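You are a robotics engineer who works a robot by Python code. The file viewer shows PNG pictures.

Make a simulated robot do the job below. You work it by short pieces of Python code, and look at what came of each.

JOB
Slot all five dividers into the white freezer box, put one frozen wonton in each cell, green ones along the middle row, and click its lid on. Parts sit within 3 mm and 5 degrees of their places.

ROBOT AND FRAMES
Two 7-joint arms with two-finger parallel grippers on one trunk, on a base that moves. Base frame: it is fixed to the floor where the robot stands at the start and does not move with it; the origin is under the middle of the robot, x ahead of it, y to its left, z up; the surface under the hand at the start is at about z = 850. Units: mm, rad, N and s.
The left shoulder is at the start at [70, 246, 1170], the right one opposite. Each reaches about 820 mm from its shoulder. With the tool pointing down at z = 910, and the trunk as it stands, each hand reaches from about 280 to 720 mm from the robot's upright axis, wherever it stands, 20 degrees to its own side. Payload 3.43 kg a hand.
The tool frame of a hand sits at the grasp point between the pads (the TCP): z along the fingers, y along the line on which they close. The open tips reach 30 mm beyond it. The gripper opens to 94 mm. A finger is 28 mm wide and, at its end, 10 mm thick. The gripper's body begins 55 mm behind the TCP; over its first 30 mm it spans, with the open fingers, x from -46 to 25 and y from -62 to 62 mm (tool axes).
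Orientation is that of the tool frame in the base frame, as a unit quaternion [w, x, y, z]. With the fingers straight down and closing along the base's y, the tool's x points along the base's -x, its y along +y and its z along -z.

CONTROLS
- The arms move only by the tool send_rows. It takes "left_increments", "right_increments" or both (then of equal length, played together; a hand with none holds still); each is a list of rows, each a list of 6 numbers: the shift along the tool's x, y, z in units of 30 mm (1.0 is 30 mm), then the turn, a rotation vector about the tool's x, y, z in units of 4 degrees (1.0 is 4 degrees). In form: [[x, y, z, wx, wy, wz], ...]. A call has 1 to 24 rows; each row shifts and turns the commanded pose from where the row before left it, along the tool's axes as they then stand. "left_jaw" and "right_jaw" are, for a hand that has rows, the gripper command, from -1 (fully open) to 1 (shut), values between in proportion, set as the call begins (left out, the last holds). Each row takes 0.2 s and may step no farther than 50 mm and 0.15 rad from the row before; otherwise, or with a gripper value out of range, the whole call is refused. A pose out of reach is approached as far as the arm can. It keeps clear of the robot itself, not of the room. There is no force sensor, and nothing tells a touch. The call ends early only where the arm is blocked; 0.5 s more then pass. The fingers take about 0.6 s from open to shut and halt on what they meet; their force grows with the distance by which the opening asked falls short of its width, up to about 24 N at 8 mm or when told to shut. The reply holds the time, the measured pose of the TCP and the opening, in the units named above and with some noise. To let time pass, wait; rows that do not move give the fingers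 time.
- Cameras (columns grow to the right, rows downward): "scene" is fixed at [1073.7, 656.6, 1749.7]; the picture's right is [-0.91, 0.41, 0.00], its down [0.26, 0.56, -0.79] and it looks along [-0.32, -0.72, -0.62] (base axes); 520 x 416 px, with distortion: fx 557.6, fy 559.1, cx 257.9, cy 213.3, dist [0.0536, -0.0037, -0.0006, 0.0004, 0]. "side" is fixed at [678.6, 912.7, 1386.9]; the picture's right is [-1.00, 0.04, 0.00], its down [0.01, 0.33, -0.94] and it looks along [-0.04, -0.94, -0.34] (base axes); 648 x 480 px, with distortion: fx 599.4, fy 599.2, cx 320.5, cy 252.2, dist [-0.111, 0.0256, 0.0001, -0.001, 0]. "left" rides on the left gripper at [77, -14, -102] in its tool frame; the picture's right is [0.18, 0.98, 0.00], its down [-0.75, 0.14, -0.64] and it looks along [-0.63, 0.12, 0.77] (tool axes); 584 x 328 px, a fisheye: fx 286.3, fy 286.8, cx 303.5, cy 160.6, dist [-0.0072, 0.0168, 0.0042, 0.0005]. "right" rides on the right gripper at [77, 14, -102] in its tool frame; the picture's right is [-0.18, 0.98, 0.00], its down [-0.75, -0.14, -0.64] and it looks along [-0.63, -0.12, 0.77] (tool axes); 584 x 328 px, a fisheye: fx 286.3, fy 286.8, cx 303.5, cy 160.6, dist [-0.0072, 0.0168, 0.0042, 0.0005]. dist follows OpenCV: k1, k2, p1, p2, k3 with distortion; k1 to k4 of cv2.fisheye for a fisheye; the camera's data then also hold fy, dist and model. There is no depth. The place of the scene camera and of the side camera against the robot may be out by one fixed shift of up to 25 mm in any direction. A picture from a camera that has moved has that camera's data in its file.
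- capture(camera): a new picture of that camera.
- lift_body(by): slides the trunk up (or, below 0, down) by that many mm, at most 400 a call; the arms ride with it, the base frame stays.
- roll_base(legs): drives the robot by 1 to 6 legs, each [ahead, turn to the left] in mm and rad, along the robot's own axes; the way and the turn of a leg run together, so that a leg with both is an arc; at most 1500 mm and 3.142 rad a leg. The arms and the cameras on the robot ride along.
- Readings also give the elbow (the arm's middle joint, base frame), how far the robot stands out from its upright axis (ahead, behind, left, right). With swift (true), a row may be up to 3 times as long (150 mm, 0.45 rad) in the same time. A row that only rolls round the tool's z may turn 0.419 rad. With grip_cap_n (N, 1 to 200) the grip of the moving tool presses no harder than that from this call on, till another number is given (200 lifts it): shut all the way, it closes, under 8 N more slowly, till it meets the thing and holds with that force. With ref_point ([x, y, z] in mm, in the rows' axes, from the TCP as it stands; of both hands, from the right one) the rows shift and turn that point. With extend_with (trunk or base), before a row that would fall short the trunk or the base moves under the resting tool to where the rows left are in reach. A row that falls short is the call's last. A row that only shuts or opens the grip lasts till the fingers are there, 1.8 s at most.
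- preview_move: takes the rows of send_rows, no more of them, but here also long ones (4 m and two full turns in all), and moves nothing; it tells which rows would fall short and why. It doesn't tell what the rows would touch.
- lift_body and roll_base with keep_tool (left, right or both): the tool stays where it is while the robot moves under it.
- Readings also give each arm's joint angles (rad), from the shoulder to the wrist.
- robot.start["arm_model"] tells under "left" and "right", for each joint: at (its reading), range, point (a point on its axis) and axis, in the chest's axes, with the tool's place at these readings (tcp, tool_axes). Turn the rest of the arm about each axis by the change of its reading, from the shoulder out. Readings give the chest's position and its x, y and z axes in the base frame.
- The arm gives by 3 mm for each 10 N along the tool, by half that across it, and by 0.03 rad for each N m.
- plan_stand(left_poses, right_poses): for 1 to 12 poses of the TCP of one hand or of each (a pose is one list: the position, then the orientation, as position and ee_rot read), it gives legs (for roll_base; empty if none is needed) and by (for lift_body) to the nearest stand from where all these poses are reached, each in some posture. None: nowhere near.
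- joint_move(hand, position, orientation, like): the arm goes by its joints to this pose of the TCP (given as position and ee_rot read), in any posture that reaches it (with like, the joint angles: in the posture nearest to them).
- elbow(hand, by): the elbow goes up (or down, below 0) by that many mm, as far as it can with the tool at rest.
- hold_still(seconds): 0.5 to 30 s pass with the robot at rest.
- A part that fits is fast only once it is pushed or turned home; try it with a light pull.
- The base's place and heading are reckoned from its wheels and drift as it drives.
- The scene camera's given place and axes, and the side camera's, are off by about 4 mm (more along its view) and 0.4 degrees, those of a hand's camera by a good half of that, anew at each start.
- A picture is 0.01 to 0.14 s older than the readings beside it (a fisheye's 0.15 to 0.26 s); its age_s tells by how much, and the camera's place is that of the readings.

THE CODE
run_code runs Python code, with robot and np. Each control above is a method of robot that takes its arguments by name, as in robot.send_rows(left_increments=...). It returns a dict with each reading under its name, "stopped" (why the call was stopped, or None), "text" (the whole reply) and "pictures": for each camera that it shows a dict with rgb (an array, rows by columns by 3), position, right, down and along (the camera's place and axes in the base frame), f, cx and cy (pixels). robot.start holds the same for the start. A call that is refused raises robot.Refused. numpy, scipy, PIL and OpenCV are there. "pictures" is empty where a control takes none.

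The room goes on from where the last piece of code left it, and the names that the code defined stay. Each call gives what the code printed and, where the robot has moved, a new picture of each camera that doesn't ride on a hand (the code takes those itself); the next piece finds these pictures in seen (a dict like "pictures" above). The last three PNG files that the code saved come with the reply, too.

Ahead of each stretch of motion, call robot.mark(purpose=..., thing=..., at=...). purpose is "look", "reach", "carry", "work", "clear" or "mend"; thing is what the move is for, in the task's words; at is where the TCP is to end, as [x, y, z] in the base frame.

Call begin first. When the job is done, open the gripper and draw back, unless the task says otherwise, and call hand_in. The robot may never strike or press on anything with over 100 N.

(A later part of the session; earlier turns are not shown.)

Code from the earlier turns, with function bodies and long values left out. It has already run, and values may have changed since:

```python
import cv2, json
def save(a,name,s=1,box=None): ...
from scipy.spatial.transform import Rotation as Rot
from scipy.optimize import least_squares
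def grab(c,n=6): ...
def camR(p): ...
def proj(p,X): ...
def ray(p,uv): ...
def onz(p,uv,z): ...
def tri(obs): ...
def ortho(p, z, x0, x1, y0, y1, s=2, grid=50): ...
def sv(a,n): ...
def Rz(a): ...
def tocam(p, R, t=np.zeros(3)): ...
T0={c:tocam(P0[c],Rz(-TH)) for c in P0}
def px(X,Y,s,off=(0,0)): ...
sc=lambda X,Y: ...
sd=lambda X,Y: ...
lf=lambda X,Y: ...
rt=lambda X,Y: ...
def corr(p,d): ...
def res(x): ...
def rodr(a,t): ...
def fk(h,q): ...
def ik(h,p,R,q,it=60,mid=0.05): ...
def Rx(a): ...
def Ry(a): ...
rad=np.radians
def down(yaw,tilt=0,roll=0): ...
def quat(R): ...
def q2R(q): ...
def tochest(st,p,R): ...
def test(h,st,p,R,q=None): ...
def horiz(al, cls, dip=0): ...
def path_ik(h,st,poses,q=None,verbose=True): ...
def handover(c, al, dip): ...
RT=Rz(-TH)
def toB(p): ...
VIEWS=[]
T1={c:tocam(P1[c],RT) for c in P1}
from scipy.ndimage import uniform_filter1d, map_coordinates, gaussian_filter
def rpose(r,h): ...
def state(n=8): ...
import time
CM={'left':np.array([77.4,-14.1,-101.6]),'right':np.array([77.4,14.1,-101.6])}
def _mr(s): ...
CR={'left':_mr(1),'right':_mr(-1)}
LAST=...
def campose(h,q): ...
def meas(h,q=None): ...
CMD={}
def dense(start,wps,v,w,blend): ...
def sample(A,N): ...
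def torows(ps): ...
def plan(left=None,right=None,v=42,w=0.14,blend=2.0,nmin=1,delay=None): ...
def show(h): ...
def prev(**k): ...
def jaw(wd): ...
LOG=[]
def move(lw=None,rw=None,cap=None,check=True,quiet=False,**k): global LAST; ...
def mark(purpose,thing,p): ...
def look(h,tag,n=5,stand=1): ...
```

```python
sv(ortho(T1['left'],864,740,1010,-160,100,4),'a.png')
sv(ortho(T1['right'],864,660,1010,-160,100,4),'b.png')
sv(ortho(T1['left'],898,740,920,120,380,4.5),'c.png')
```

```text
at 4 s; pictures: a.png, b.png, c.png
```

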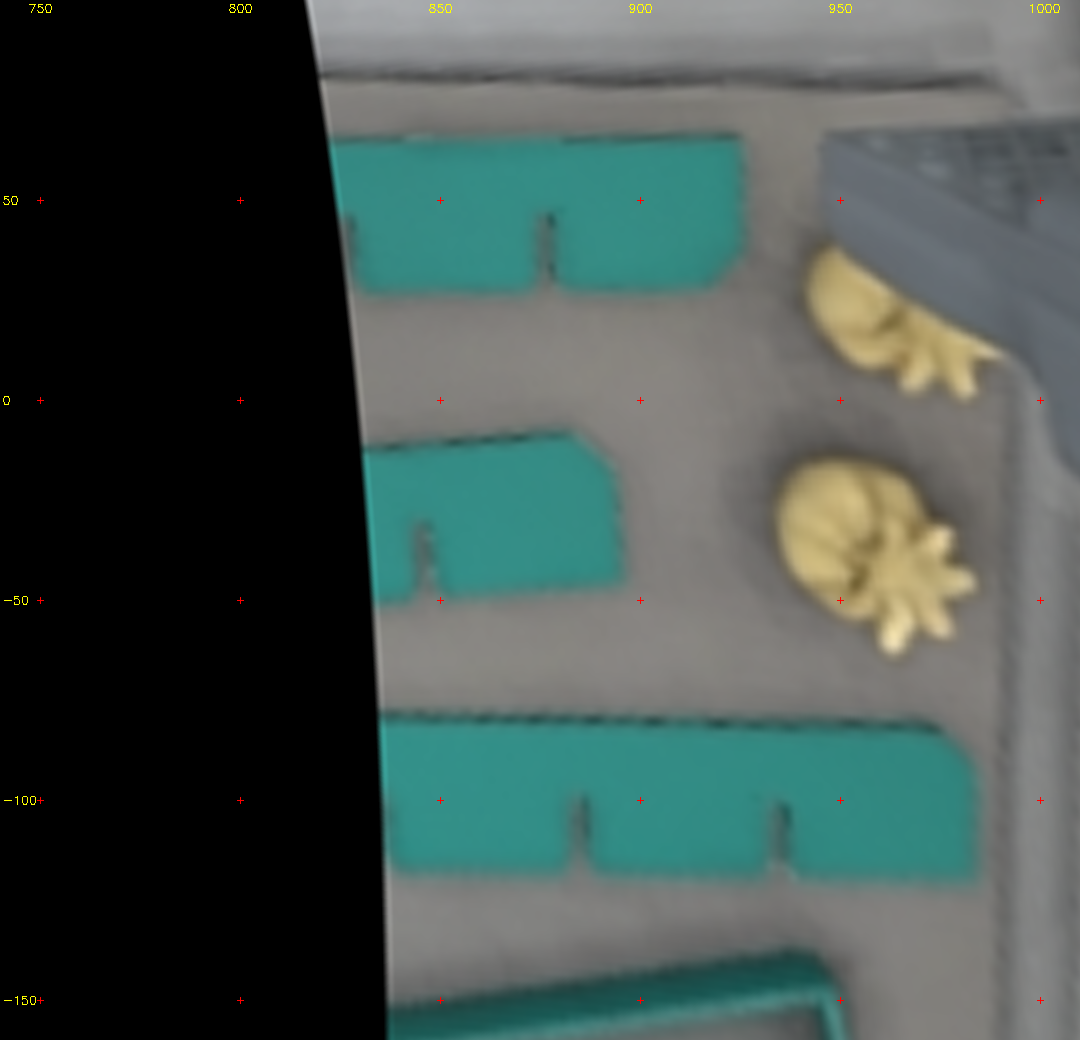

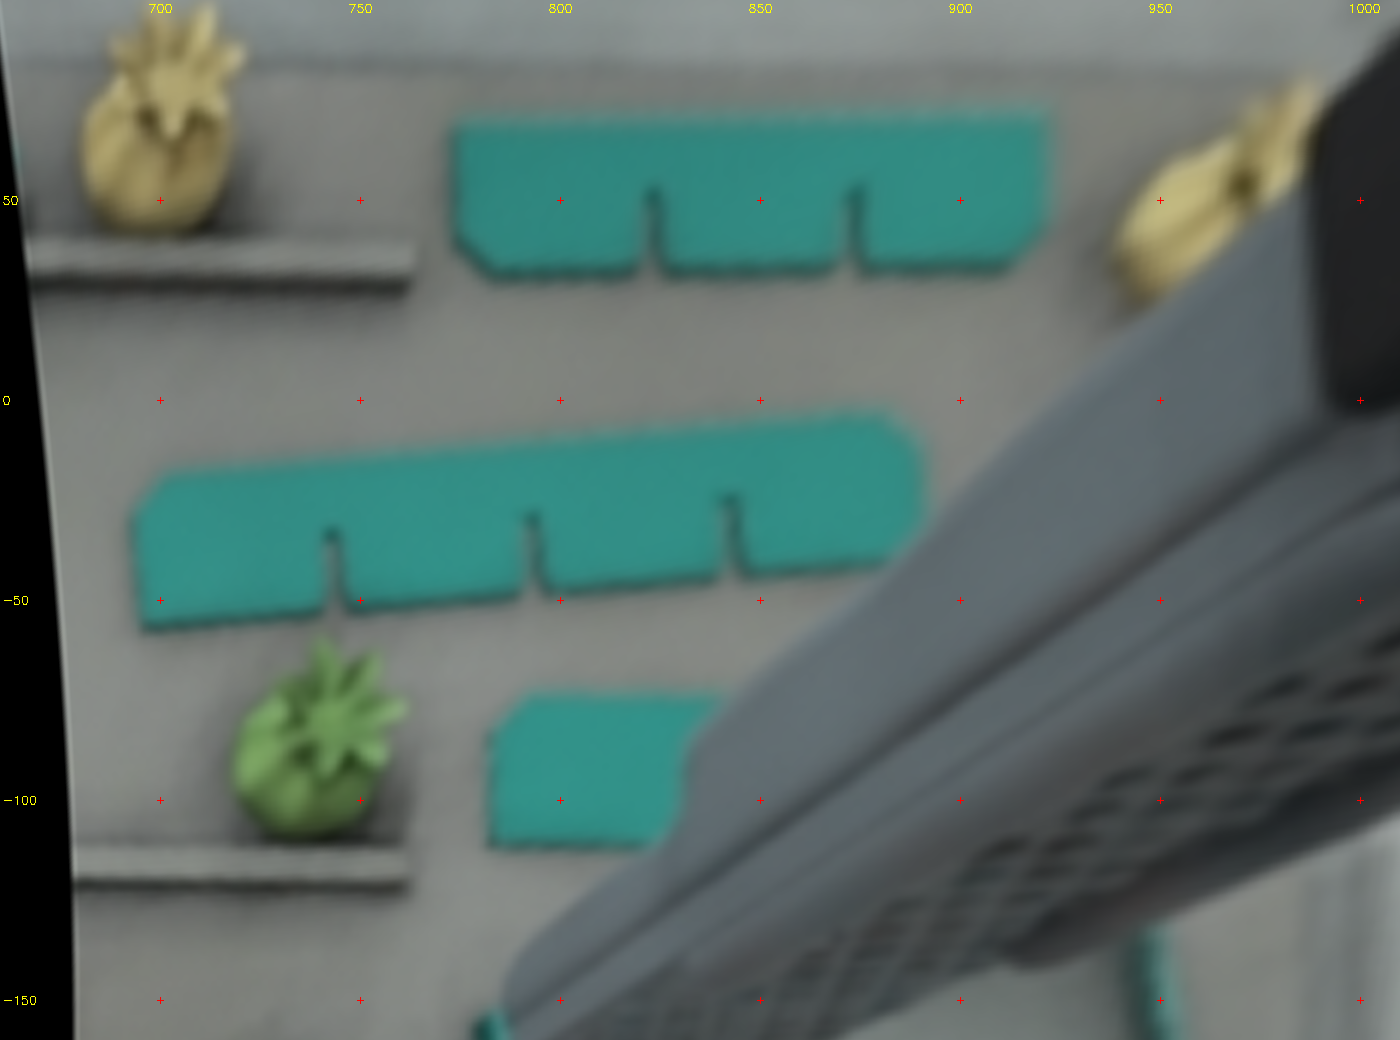

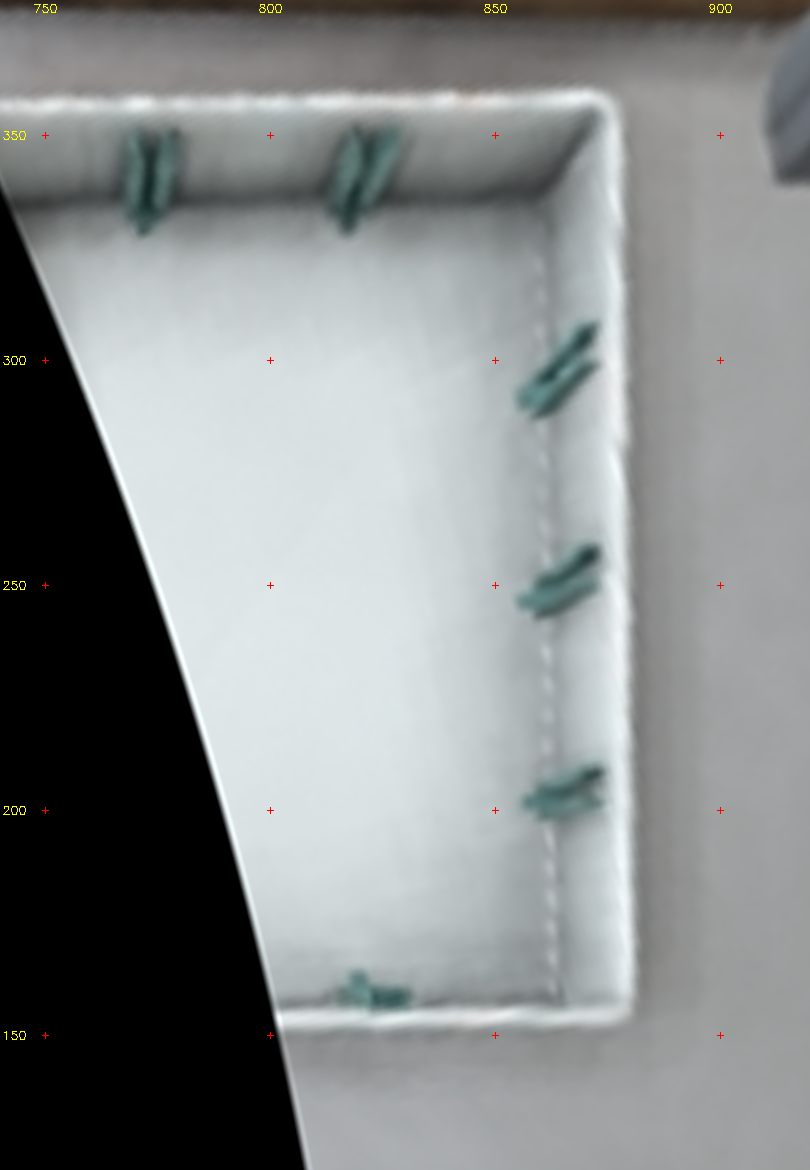

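```python
mark('reach','long divider',[845,-28,890])
move(right=[([780,-150,1050],down(94)),([845,-28,960],down(184))],left=[([745,245,1030],down(0))],rw=54,lw=40,w=0.147)
vr=look('right','L1hover'); vl=look('left','wait1')
save(vr['p']['rgb'],'a.png',2.5); save(vl['p']['rgb'],'b.png',2.5)
```

```text
24 rows: every row is in reach
t 8.8 chest z 1170.4
left at [ 745.2  244.8 1030.3] meas-cmd [ 0.2 -0.2  0.3] rot [-0.08 -0.08  0.16] w 39.7 q [2.574, 0.017, 0.351, 1.702, 0.04, -1.075, 0.675]
right at [842.9 -28.5 959.9] meas-cmd [-2.1 -0.5 -0.1] rot [ 0.08 -0.14  0.06] w 53.9 q [2.157, 0.183, 0.504, 1.328, -0.293, -1.185, -2.311]
at 9 s; pictures: scene, side, a.png, b.png
```

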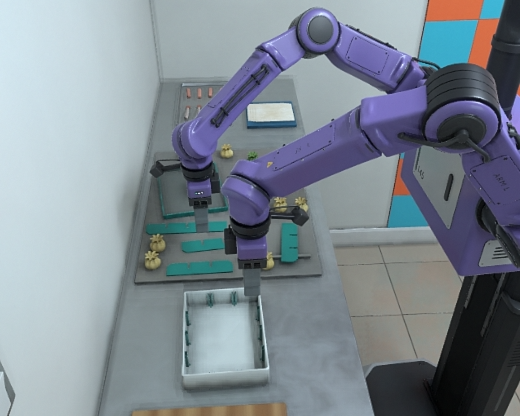

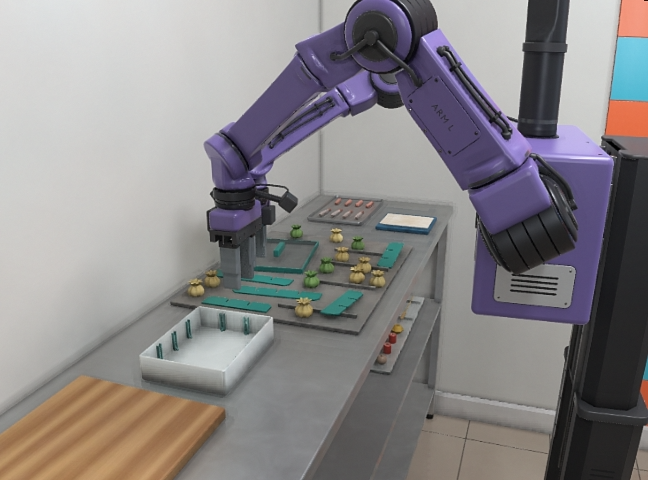

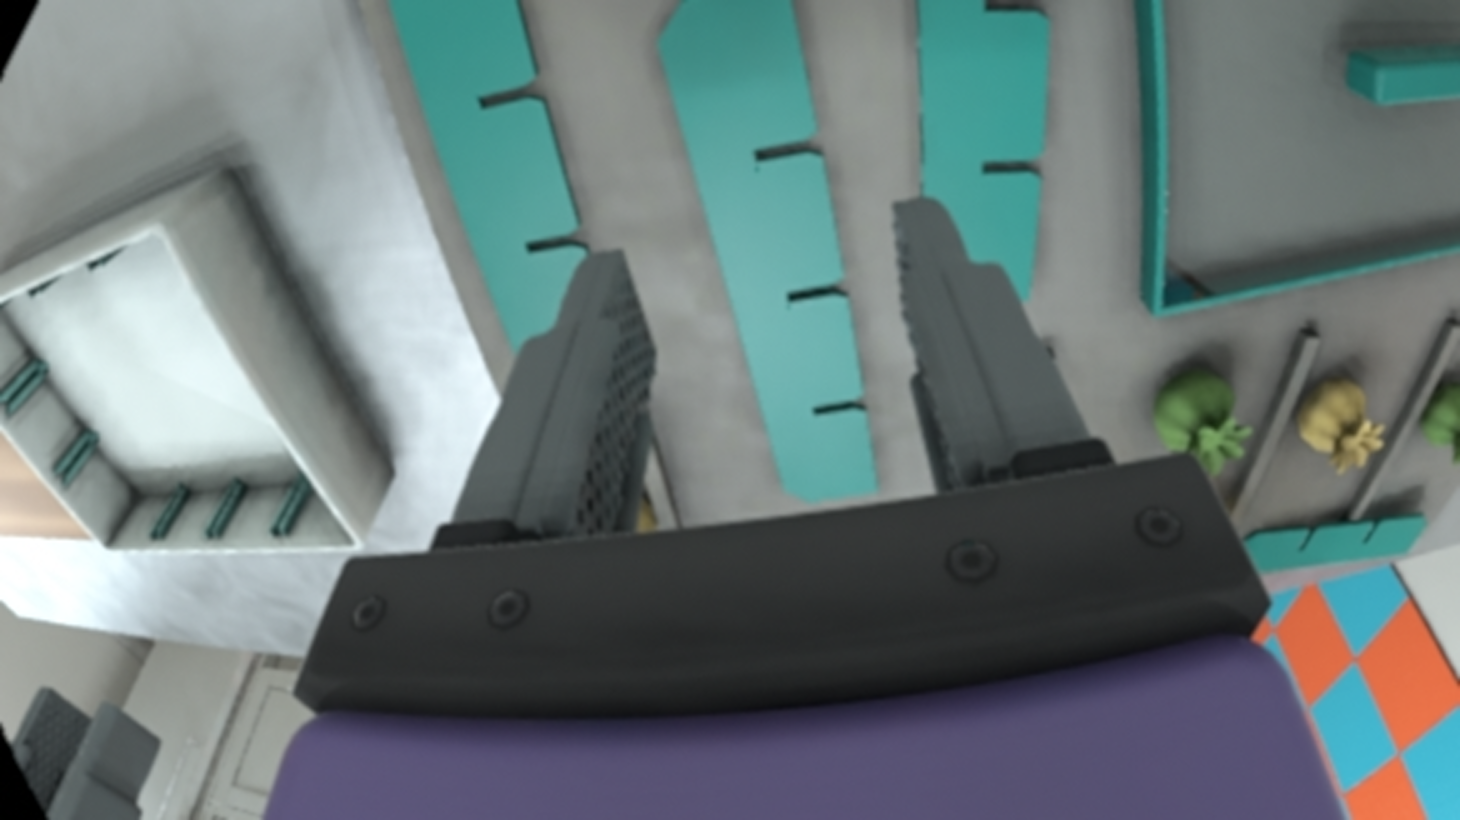

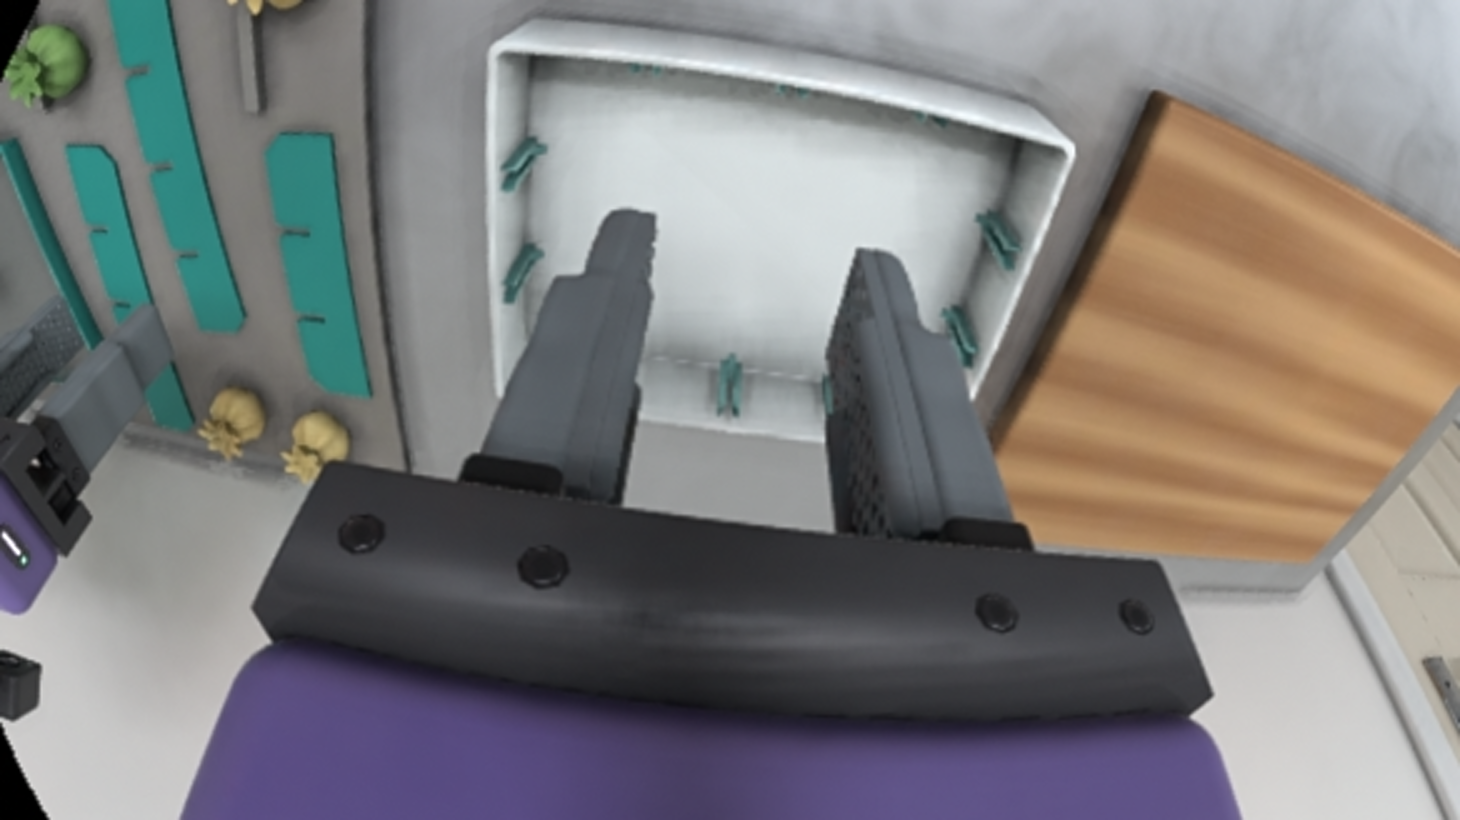

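```python
def rv2R(v): return Rot.from_rotvec(v).as_matrix()
PAR={}; PRI={}
def addp(n,val,sig,mean=None):
    PAR[n]=np.atleast_1d(np.array(val,float)).copy(); PRI[n]=((PAR[n].copy() if mean is None else np.atleast_1d(np.array(mean,float))),np.ones(len(PAR[n]))*np.array(sig,float))
addp('dims',[198,148,38,2.5,9],[2,2,2,0.3,2])   # long, short, height, thick, chamfer
addp('pitch',[50],[0.05])
addp('zt',[859.5],[10])
# plate pose: u,v,yaw(deg), dz above tray rest, pitch(deg);  local +y = top edge
addp('L1',[794,-34,184,0,0],[20,20,5,.02,.02]); addp('L2',[883,-97,178.7,0,0],[20,20,5,.02,.02]); addp('S1',[850,48,0.3,0,0],[20,20,5,.02,.02])
addp('S2',[637,-19,-97.7,4,3],[20,20,5,5,3]); addp('S3',[604,-332,88.8,8,6],[20,20,5,5,3])
addp('box',[800,256,0.6,897],[20,20,3,10]); addp('boxd',[152.5,202.5],[3,3])
for h in ['left','right']: addp('he_'+h,np.zeros(6),[2,2,2,.25,.25,.25])
for c in ['scene','side']: addp('fx_'+c,np.zeros(6),[4,4,4,.4,.4,.4])
addp('shift',[4.8,-10,-5],[15,15,15],mean=[0,0,0]); addp('st0',[0,3,0],[6,6,0.5],mean=[0,0,0]); addp('st1',[0,0,0],[1e-3,1e-3,1e-4])
def vcam(v,P=None):
    P=PAR if P is None else P
    q=dict(v['p']); h=v['cam']
    if h in CM:
        p,R=v['tool']; d=P.get('v%d'%v['id'],np.zeros(6)); p=p+d[:3]; R=rv2R(rad(d[3:]))@R
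        he=P['he_'+h]; pos=p+R@(CM[h]+he[:3]); A=CR[h]@rv2R(rad(he[3:])).T@R.T
        s=P['st%d'%v['stand']]; M=Rz(rad(s[2])); c0=np.array([780,50,0.]); pos=M@(pos-c0)+c0+[s[0],s[1],0]; A=A@M.T
    else:
        d=P['fx_'+h]; pos=q['position']+d[:3]+P['shift']; A=camR(q)@rv2R(rad(d[3:])).T
    q['position']=pos; q['right'],q['down'],q['along']=A; return q
def platepose(n,P):
    a=P[n]
    if len(a)==6: return a[:3],rv2R(a[3:])
    return np.array([a[0],a[1],P['zt'][0]+P['dims'][3]/2+a[3]]),Rz(rad(a[2]))@Ry(rad(a[4]))
def plate_feats(long,P):
    Ll,Ls,H,t,c=P['dims']; L=Ll if long else Ls; pt=P['pitch'][0]; xs=np.array([-1,0,1] if long else [-.5,.5])*pt
    X=[];N=[];K=[]; sy=1 if long else -1
    b=np.r_[-L/2,xs,L/2]
    for a0,a1 in zip(b[:-1],b[1:]):
        for s in np.linspace(0.25,0.75,5):
            x=a0+(a1-a0)*s
            X+=[[x,H/2],[x,-H/2]]; N+=[[0,1],[0,-1]]; K+=[0,0]
    for sx in (-1,1):
        for y in np.linspace(-H/2+13,H/2-4,6): X.append([sx*L/2,y]); N.append([sx,0]); K.append(0)
        X.append([sx*(L/2-c/2),-H/2+c/2]); N.append([sx*.7071,-.7071]); K.append(0)
    for x in xs:
        for y in (4,7,10,13): X.append([x,sy*y]); N.append([1,0]); K.append(1)
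    return np.c_[np.array(X),np.zeros(len(X))],np.c_[np.array(N),np.zeros(len(N))],np.array(K)
def plate_world(long,p,R,cam,P):
    X,N,K=plate_feats(long,P); t=P['dims'][3]
    cl=R.T@(cam-p); sg=np.sign(cl[2]); vis=((cl-X)*N).sum(1)>0
    X[:,2]=sg*np.where(K==1,t/4,np.where(vis,0,t/2))
    return p+X@R.T,np.cross([0,0,1],N)@R.T,N@R.T,K
def box_world(P,name='box'):
    b=P[name]; a,c=P['boxd']/2; X=[];N=[]
    for s in np.linspace(-.9,.9,19):
        X+=[[a,c*s,0],[-a,c*s,0],[a*s,c,0],[a*s,-c,0]]; N+=[[1,0,0],[-1,0,0],[0,1,0],[0,-1,0]]
    R=Rz(rad(b[2])); X=np.array(X)@R.T+[b[0],b[1],b[3]]; N=np.array(N)@R.T
    return X,np.cross([0,0,1],N),N,np.full(len(X),2)
def feats(o,v,q,P):
    if o.startswith('box'): return box_world(P,o)
    p,R=platepose(o,P); return plate_world(o[0]=='L',p,R,q['position'],P)
def selfmask(v):
    h=v['cam']; sh=v['p']['rgb'].shape[:2]; m=np.zeros(sh,np.uint8)
    if h not in CM: return m
    q=dict(v['p']); he=PAR['he_'+h]; q['position']=CM[h]+he[:3]; q['right'],q['down'],q['along']=CR[h]@rv2R(rad(he[3:])).T
    w=v['w']/2
    for s in (-1,1):
        for (z0,z1,t,xw) in [(8,31,11,15),(-60,9,21,17)]:
            pts=np.array([[x,s*y,z] for x in np.linspace(-xw,xw,3) for y in (w-.7,w+t) for z in np.linspace(z0,z1,4)])
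            cv2.fillConvexPoly(m,cv2.convexHull(proj(q,pts).round().astype(np.int32)),1)
    poly=[(128,182),(300,204),(468,221),(490,280),(510,328),(68,328),(98,240)] if h=='left' else [(135,220),(300,204),(482,178),(512,240),(540,328),(100,328),(114,278)]
    cv2.fillPoly(m,[np.array(poly,np.int32)],1)
    return cv2.dilate(m,np.ones((3,3),np.uint8))
def extract(v,o,Rr=4.0):
    q=vcam(v); X,T,N,K=feats(o,v,q,PAR); im=v['p']['rgb'].astype(np.float32)
    teal=(im[...,1]+im[...,2])/2-im[...,0]; lum=im.mean(2); m=selfmask(v)
    if 'mask' in v: m=m|v['mask']
    uv=proj(q,X); t=proj(q,X+T*.5)-uv; n=np.c_[-t[:,1],t[:,0]]; n/=np.linalg.norm(n,axis=1)[:,None]+1e-9
    dn=((proj(q,X+N*.5)-uv)*n).sum(1); n*=np.sign(dn)[:,None]; tt=np.c_[n[:,1],-n[:,0]]
    front=(X-q['position'])@q['along']>0
    ss=np.arange(-Rr-3,Rr+3.01,.1); out=[]
    for i in range(len(X)):
        if not front[i]: continue
        pts=uv[i]+ss[:,None]*n[i]; Hh,Ww=m.shape; core=pts[np.abs(ss)<=3]
        if pts[:,0].min()<1 or pts[:,1].min()<1 or pts[:,0].max()>Ww-2 or pts[:,1].max()>Hh-2: continue
        if m[core[:,1].round().astype(int),core[:,0].round().astype(int)].any(): continue
        ch=lum if K[i]==2 else teal
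        f=np.mean([map_coordinates(ch,(pts+k*tt[i]).T[::-1],order=1) for k in (-1,-.5,0,.5,1)],0)
        if K[i]==0: g=-(np.roll(gaussian_filter(f,5),-10)-np.roll(gaussian_filter(f,5),10)); thr=14
        elif K[i]==1: g=gaussian_filter(f,25)-gaussian_filter(f,8); thr=4
        else: g=gaussian_filter(f,5)-gaussian_filter(f,14); thr=2.5
        g[np.abs(ss)>Rr]=-1e9; j=g.argmax()
        if g[j]<thr or abs(ss[j])>Rr-.15: continue
        out.append((i,*(uv[i]+ss[j]*n[i]),*n[i]))
    return np.array(out).reshape(-1,5)
def solve(views,free,Rr=4.0,its=2,verbose=True,extra=None):
    for it in range(its):
        obs=[(v,o,extract(v,o,Rr if it==0 else min(Rr,2.5))) for v in views for o in v['objs']]; obs=[x for x in obs if len(x[2])>2]
        sz=[len(PAR[n]) for n in free]; ix=np.r_[0,np.cumsum(sz)]
        def unpack(x):
            P=dict(PAR)
            for n,a,b in zip(free,ix[:-1],ix[1:]): P[n]=x[a:b]
            return P
        def rs(P):
            cams={v['id']:vcam(v,P) for v in views}; r=[]
            for v,o,e in obs:
                q=cams[v['id']]; X=feats(o,v,q,P)[0][e[:,0].astype(int)]
                r.append(((proj(q,X)-e[:,1:3])*e[:,3:5]).sum(1))
            return r
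        def f(x):
            P=unpack(x); r=np.concatenate(rs(P)); r=np.sign(r)*np.sqrt(np.log1p((r/.4)**2))*.4/.7
            return np.concatenate([r]+[(P[n]-PRI[n][0])/PRI[n][1] for n in free]+([extra(P)] if extra else []))
        x0=np.concatenate([PAR[n] for n in free]); sc_=np.concatenate([np.minimum(PRI[n][1],1) for n in free])
        s=least_squares(f,x0,x_scale=sc_,max_nfev=12,diff_step=None); PAR.update({k:np.array(v) for k,v in unpack(s.x).items()})
    sd=np.sqrt(np.diag(np.linalg.inv(s.jac.T@s.jac)))
    if verbose:
        for n,a,b in zip(free,ix[:-1],ix[1:]): print(n,PAR[n],'+-',sd[a:b])
        d={}
        for (v,o,e),r in zip(obs,rs(PAR)): d.setdefault((v['id'],v['cam'],v['tag']),[]).append('%s:%d/%.2f'%(o,len(r),np.median(np.abs(r))))
        for k in d: print(k,' '.join(d[k]))
    return obs
def reg(v,objs):
    v['id']=[i for i,x in enumerate(VIEWS) if x is v][0]; v['objs']=list(objs)
    if v['cam'] in CM and 'v%d'%v['id'] not in PAR: addp('v%d'%v['id'],np.zeros(6),[.7,.7,.7,.06,.06,.06])
def overlay(v,s=2.5,objs=None):
    im=cv2.resize(v['p']['rgb'],None,fx=s,fy=s,interpolation=cv2.INTER_CUBIC); q=vcam(v)
    for o in (objs or v['objs']):
        X=feats(o,v,q,PAR)[0]; X=X[(X-q['position'])@q['along']>0]
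        for u in proj(q,X):
            if np.abs(u).max()<2000: cv2.circle(im,tuple(((u+.5)*s-.5).round().astype(int).tolist()),1,(255,0,0),-1)
    return im
ALL=['L1','L2','S1','S2','S3','box']
for v in VIEWS: reg(v,ALL)
PAR['S2'][4]=3; PAR['S3'][4]=6
for n in ['S2','S3']:
    p,R=platepose(n,PAR); print(n,p+R@[74,0,0],p-R@[74,0,0])
PAR['fx_scene']=np.array([-.8,-2.6,.3,.18,-.17,-.23]); PAR['fx_side']=np.array([1.1,1.5,-.5,-.07,.22,.29])
sv(overlay(VIEWS[6]),'a.png'); sv(overlay(VIEWS[7]),'b.png'); sv(overlay(VIEWS[0],4)[500:1600,450:1400],'c.png')
```

```text
S2 [627.1  -92.23 860.88] [646.9   54.23 868.62]
S3 [ 605.54 -258.42  861.01] [ 602.46 -405.58  876.49]
at 9 s; pictures: a.png, b.png, c.png
```

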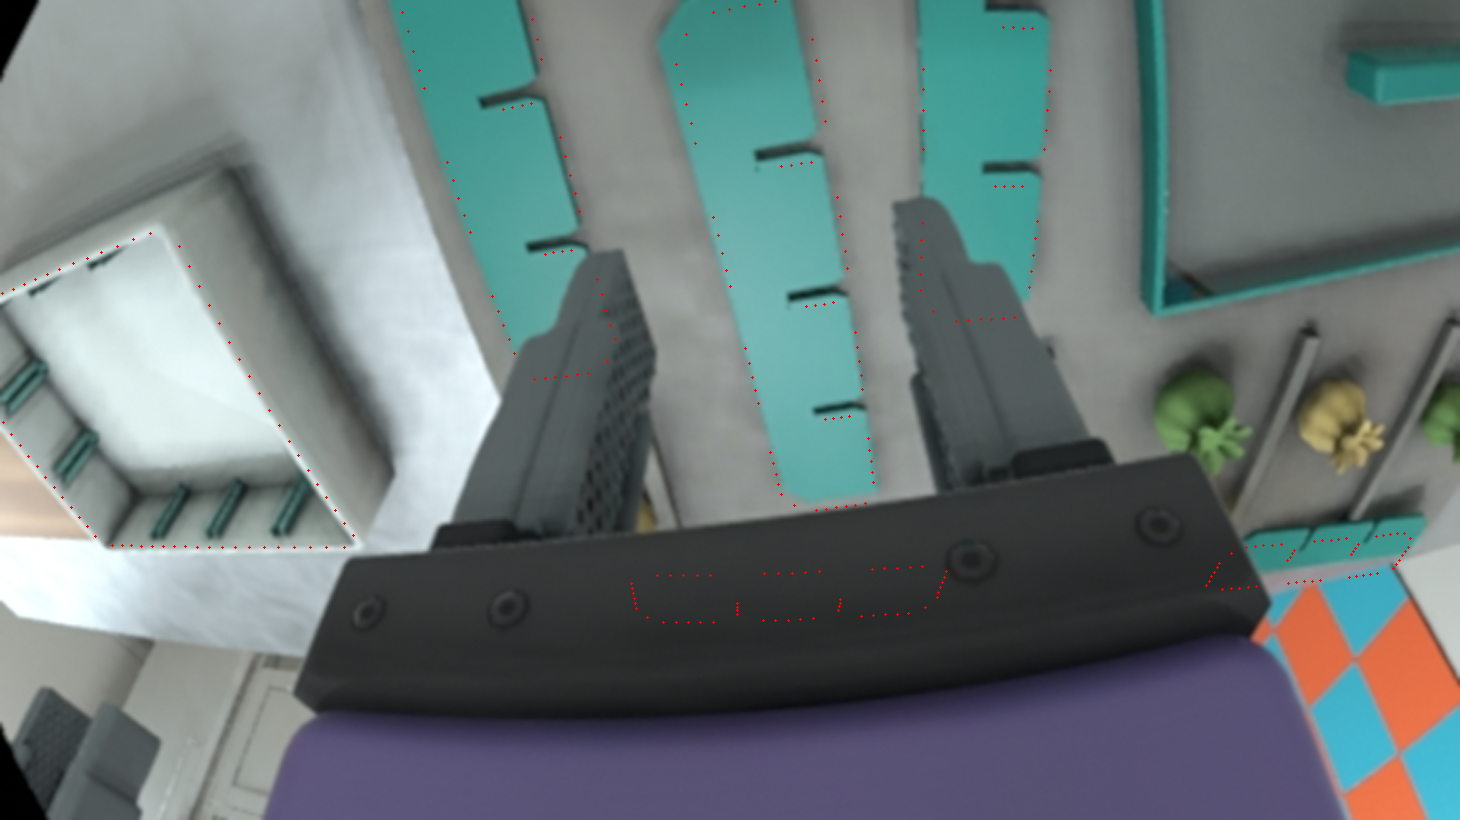

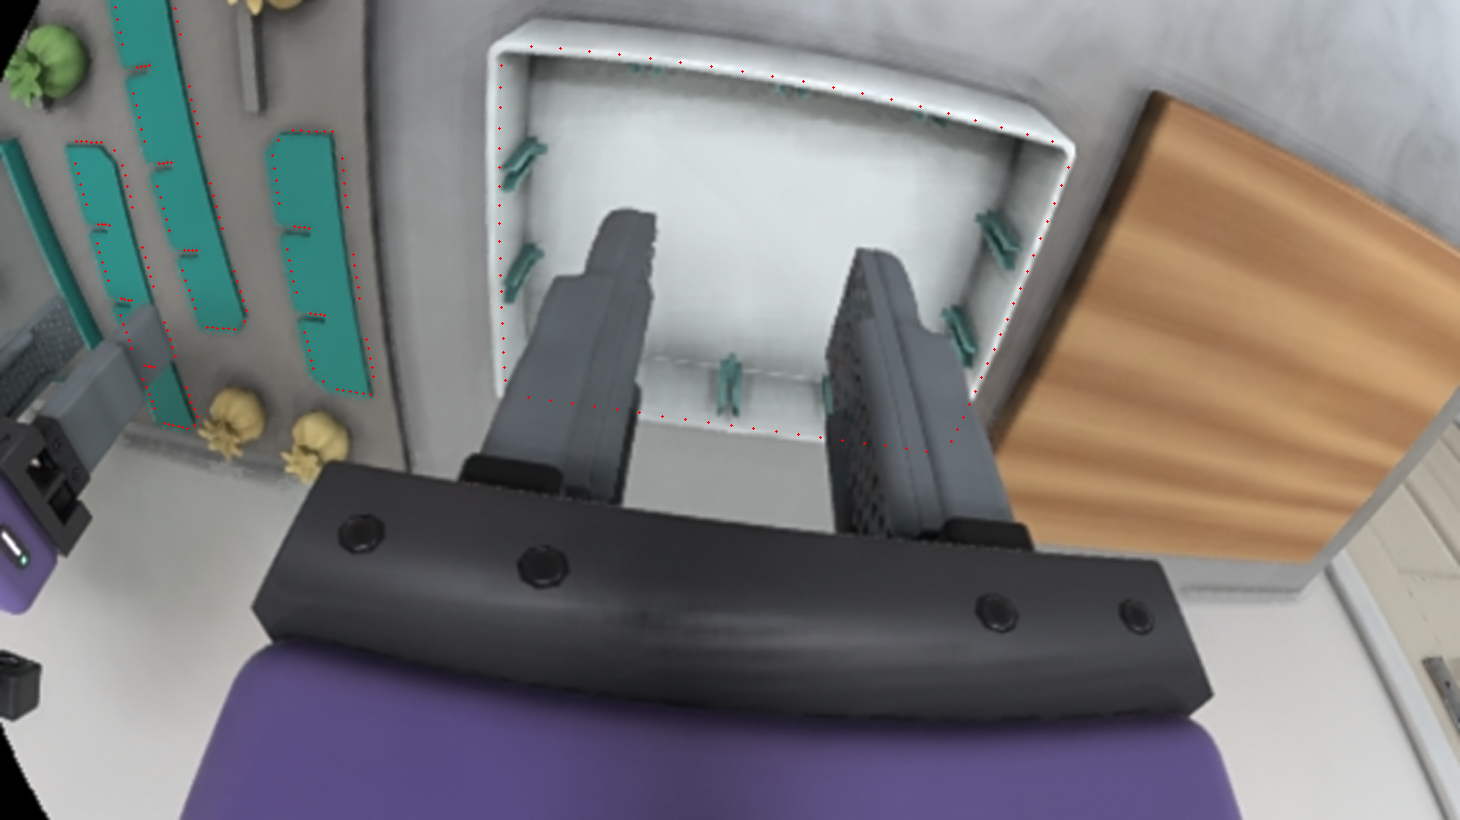

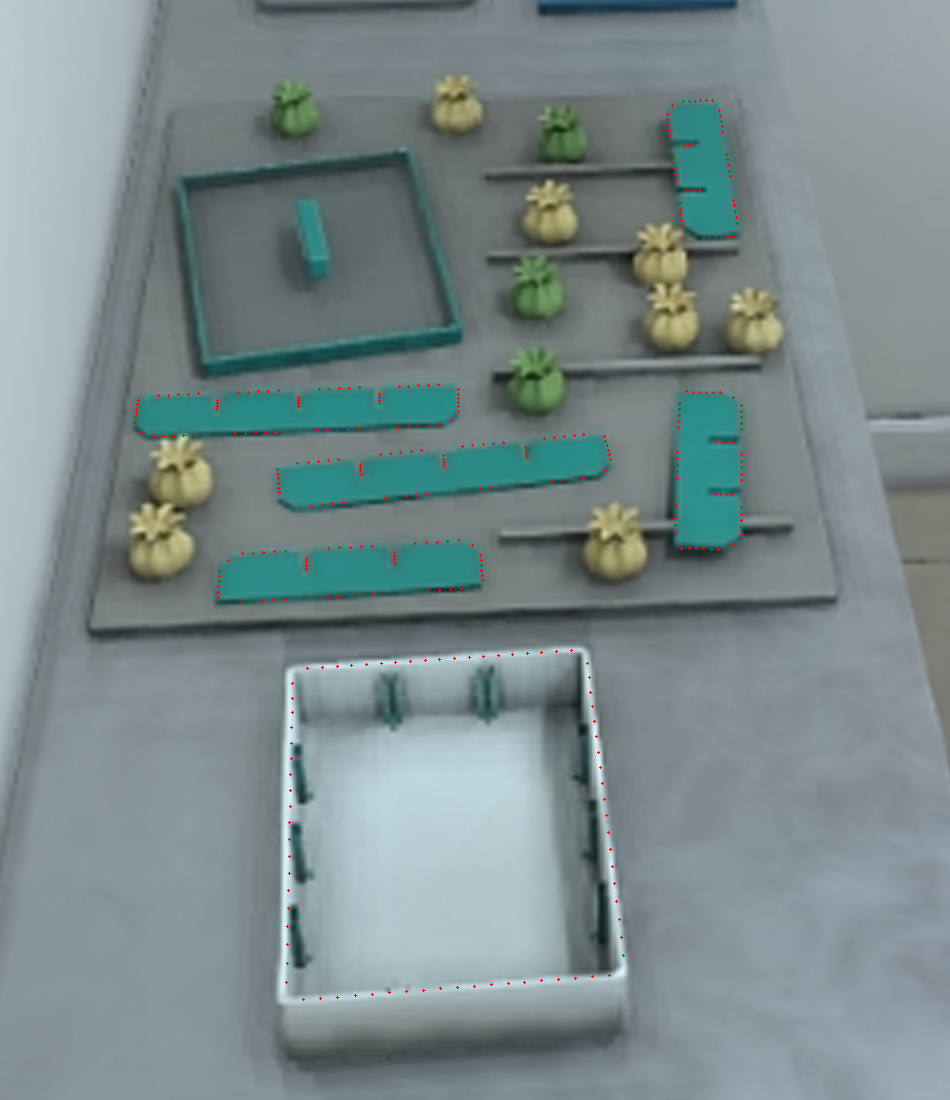

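```python
t0=time.time()
def allfree(views,objs): return ['dims','zt','boxd','he_left','he_right','fx_scene','fx_side','shift','st0']+objs+['v%d'%v['id'] for v in views if v['cam'] in CM]
solve(VIEWS,allfree(VIEWS,ALL),Rr=7,its=1,verbose=False)
solve(VIEWS,allfree(VIEWS,ALL),Rr=4,its=2)
print(time.time()-t0)
sv(overlay(VIEWS[6]),'a.png'); sv(overlay(VIEWS[7]),'b.png'); sv(overlay(VIEWS[3]),'c.png')
```

```text
dims [198.59 148.75  37.77   2.22   9.46] +- [0.46 0.41 0.14 0.25 0.36]
zt [861.38] +- [1.56]
boxd [153.3  203.51] +- [0.37 0.5 ]
he_left [-0.42  2.78 -0.34 -0.19 -0.17 -0.24] +- [1.04 1.02 1.45 0.08 0.1  0.13]
he_right [-0.43  0.17  0.46  0.05 -0.33  0.61] +- [0.73 0.71 1.45 0.06 0.1  0.13]
fx_scene [-0.81 -1.02  1.23  0.16 -0.3   0.38] +- [3.12 2.92 3.16 0.1  0.11 0.13]
fx_side [ 0.48  0.46 -1.4  -0.07 -0.09  0.74] +- [3.14 2.94 3.15 0.07 0.1  0.15]
shift [-4.67 -7.91 -2.36] +- [4.03 3.62 3.78]
st0 [-1.87  3.92  0.84] +- [0.87 0.89 0.08]
L1 [797.5  -31.44 184.87  -0.     0.  ] +- [0.58 0.55 0.15 0.02 0.02]
L2 [887.34 -95.5  179.26  -0.     0.  ] +- [0.6  0.61 0.21 0.02 0.02]
S1 [853.25  49.48   0.75   0.     0.  ] +- [0.69 0.66 0.2  0.02 0.02]
S2 [640.3  -19.75 -96.64   4.74   3.69] +- [0.68 0.77 0.32 0.43 0.29]
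S3 [ 609.   -336.2    89.28    6.37    5.43] +- [0.8  0.84 0.25 0.44 0.24]
box [801.09 258.54   1.09 899.4 ] +- [1.   0.91 0.16 1.53]
v2 [-0.06  0.13  0.12  0.03  0.   -0.07] +- [0.63 0.63 0.54 0.05 0.05 0.05]
v3 [ 0.04 -0.08 -0.23 -0.03  0.01  0.08] +- [0.63 0.63 0.56 0.05 0.06 0.05]
v4 [ 0.16  0.01  0.02  0.01 -0.01  0.03] +- [0.53 0.53 0.49 0.05 0.06 0.05]
v5 [-0.01 -0.07 -0.34 -0.03  0.    0.05] +- [0.63 0.62 0.6  0.05 0.06 0.06]
v6 [-0.05 -0.18  0.52 -0.05  0.04 -0.16] +- [0.68 0.68 0.55 0.05 0.06 0.05]
v7 [-0.09  0.2  -0.1  -0.03  0.01  0.04] +- [0.53 0.52 0.49 0.05 0.05 0.05]
(0, 'scene', 'start') L1:66/0.10 L2:66/0.10 S1:52/0.10 S2:52/0.10 S3:52/0.10 box:76/0.10
(1, 'side', 'start') L1:61/0.10 L2:46/0.09 S1:46/0.10 S2:44/0.10 S3:44/0.10 box:73/0.19
(2, 'left', 'start') L1:66/0.10 L2:65/0.10 S1:22/0.05 S2:29/0.09 box:26/0.19
(3, 'right', 'start') L1:27/0.12 L2:22/0.15 S2:4/0.11 S3:52/0.19 box:16/0.11
(4, 'left', 'arrive') L1:21/0.00 L2:45/0.10 S1:31/0.09 box:46/0.11
(5, 'right', 'arrive') L1:53/0.11 L2:11/0.40 S1:51/0.19 box:21/0.48
(6, 'right', 'L1hover') L1:53/0.10 L2:17/0.09 S1:27/0.09 S3:39/0.12 box:57/0.11
(7, 'left', 'wait1') L1:56/0.09 L2:52/0.05 S1:52/0.09 box:49/0.19
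81.5594048500061
at 9 s; pictures: a.png, b.png, c.png
```

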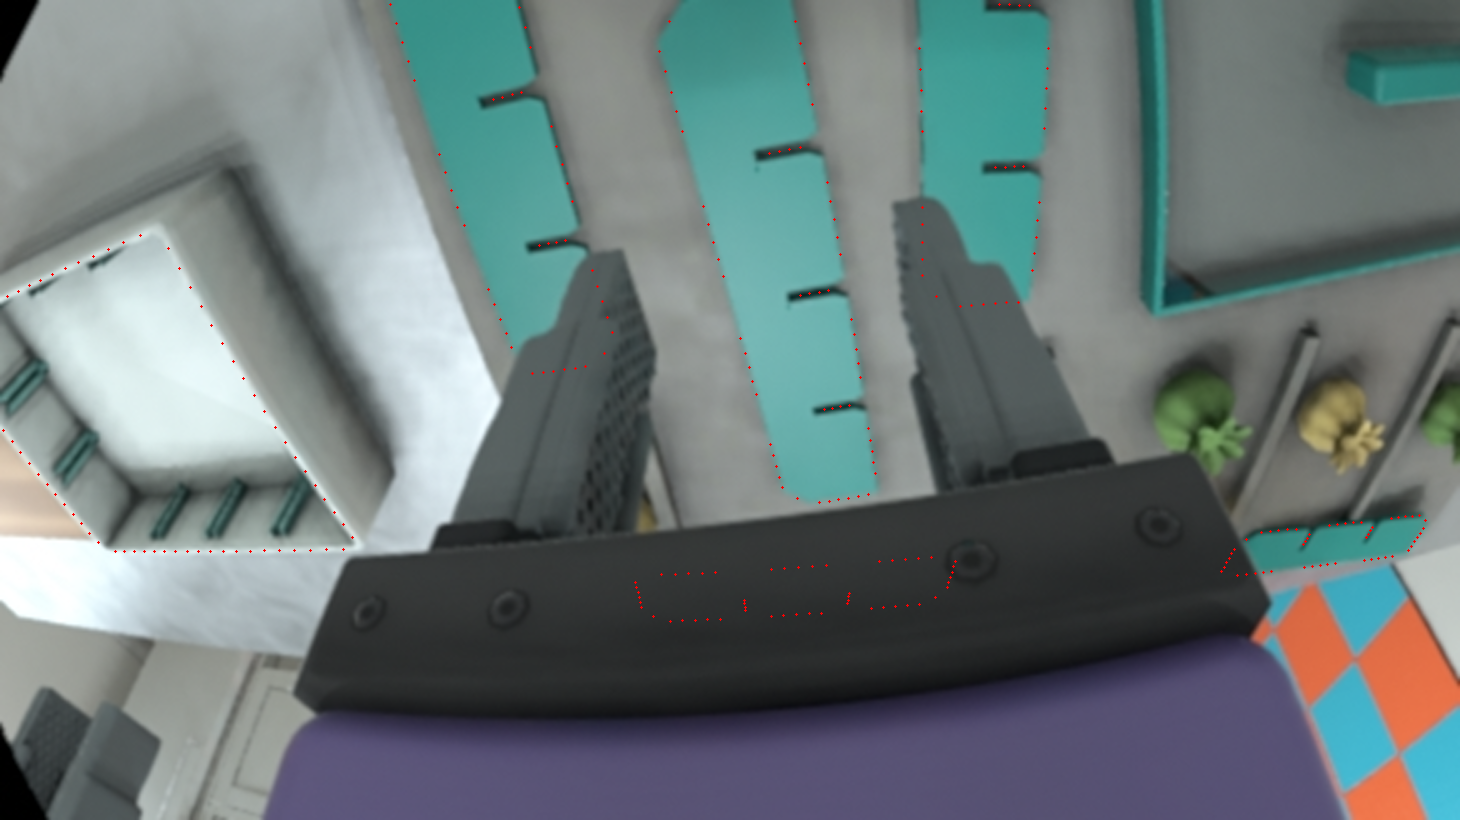

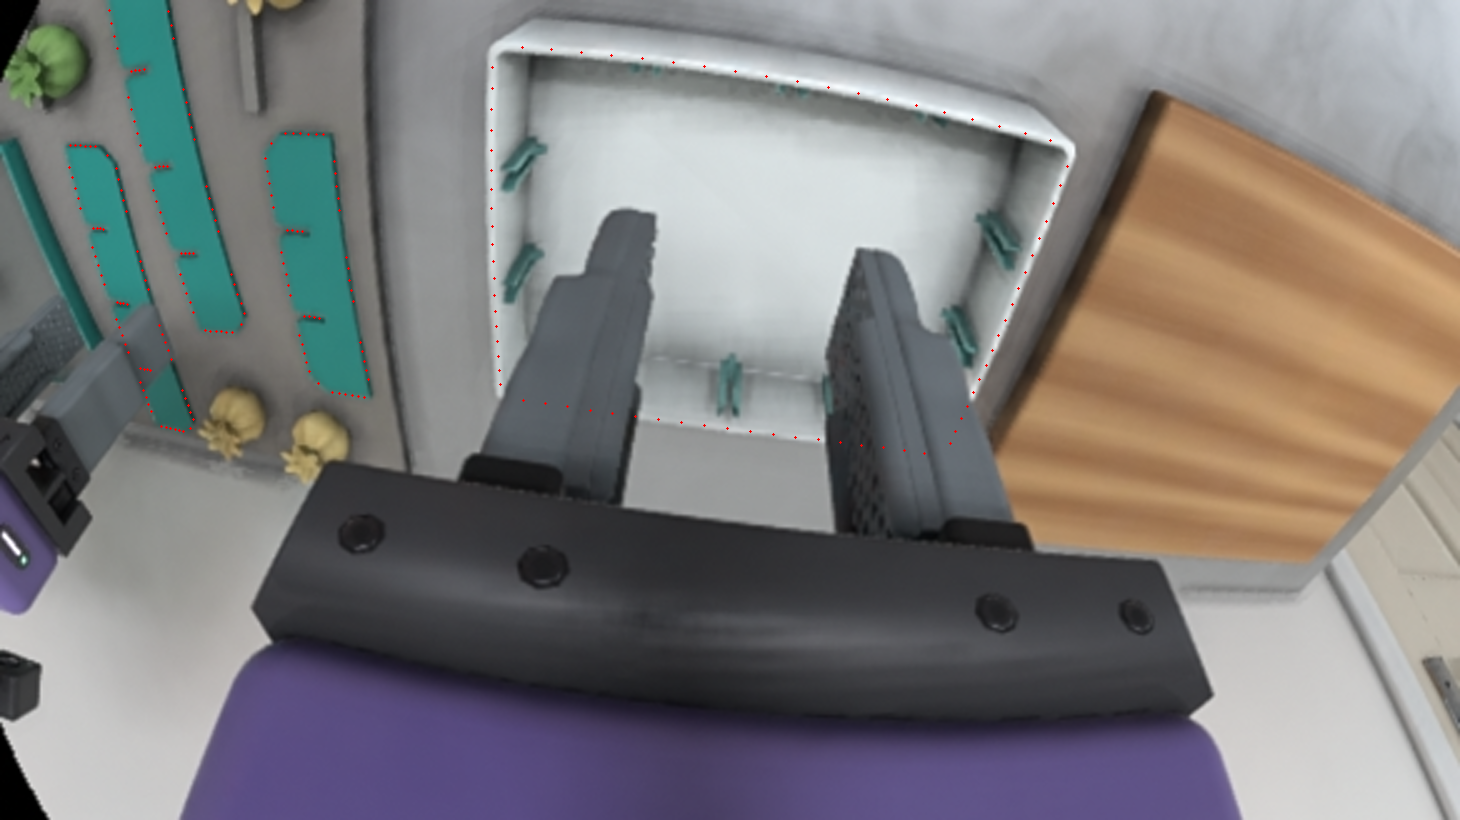

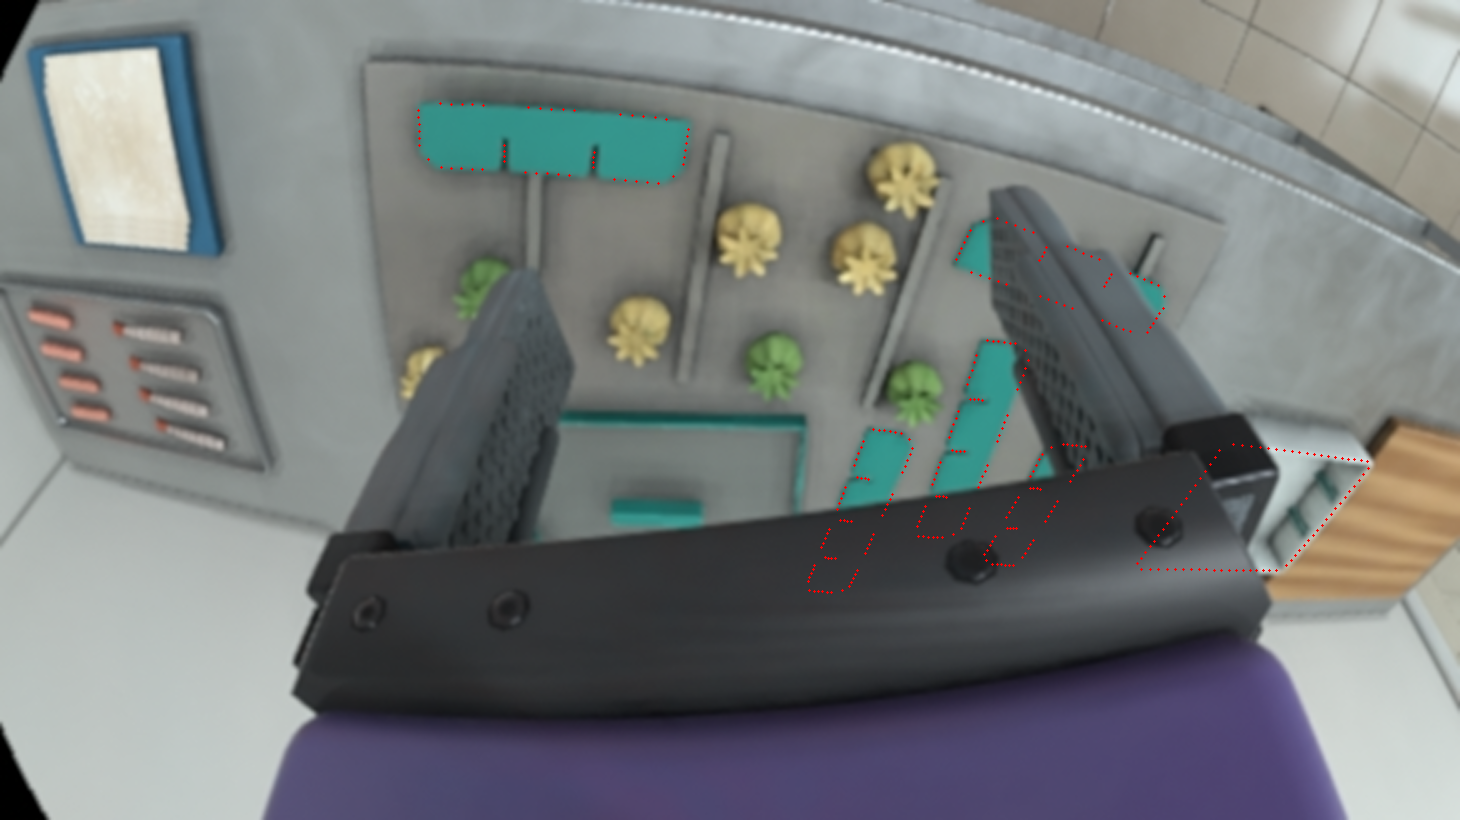

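```python
def toolcam(v,P=None):
    P=PAR if P is None else P
    h=v['cam']; q=dict(v['p']); he=P['he_'+h]; q['position']=CM[h]+he[:3]; q['right'],q['down'],q['along']=CR[h]@rv2R(rad(he[3:])).T; return q
def fingerov(v,s=7,box=(190,60,430,200)):
    im=v['p']['rgb'][box[1]:box[3],box[0]:box[2]]; im=cv2.resize(im,None,fx=s,fy=s,interpolation=cv2.INTER_CUBIC); q=toolcam(v); w=v['w']/2
    for sg in (-1,1):
        pts=[[x,sg*w,30] for x in np.linspace(-14,14,8)]+[[14,sg*(w+y),30] for y in (2.5,5,7.5,10)]+[[x,sg*w,z] for z in np.arange(-20,30,5) for x in (14,-14)]
        for u in proj(q,pts): cv2.circle(im,tuple(((u-box[:2]+.5)*s-.5).round().astype(int).tolist()),2,(255,0,0),-1)
    return im
sv(fingerov(VIEWS[6],6),'a.png'); sv(fingerov(VIEWS[7],6),'b.png')
save(np.vstack([VIEWS[7]['p']['rgb'][190:270,110:500],VIEWS[5]['p']['rgb'][190:270,110:500]]),'c.png',4)
```

```text
at 9 s; pictures: a.png, b.png, c.png
```

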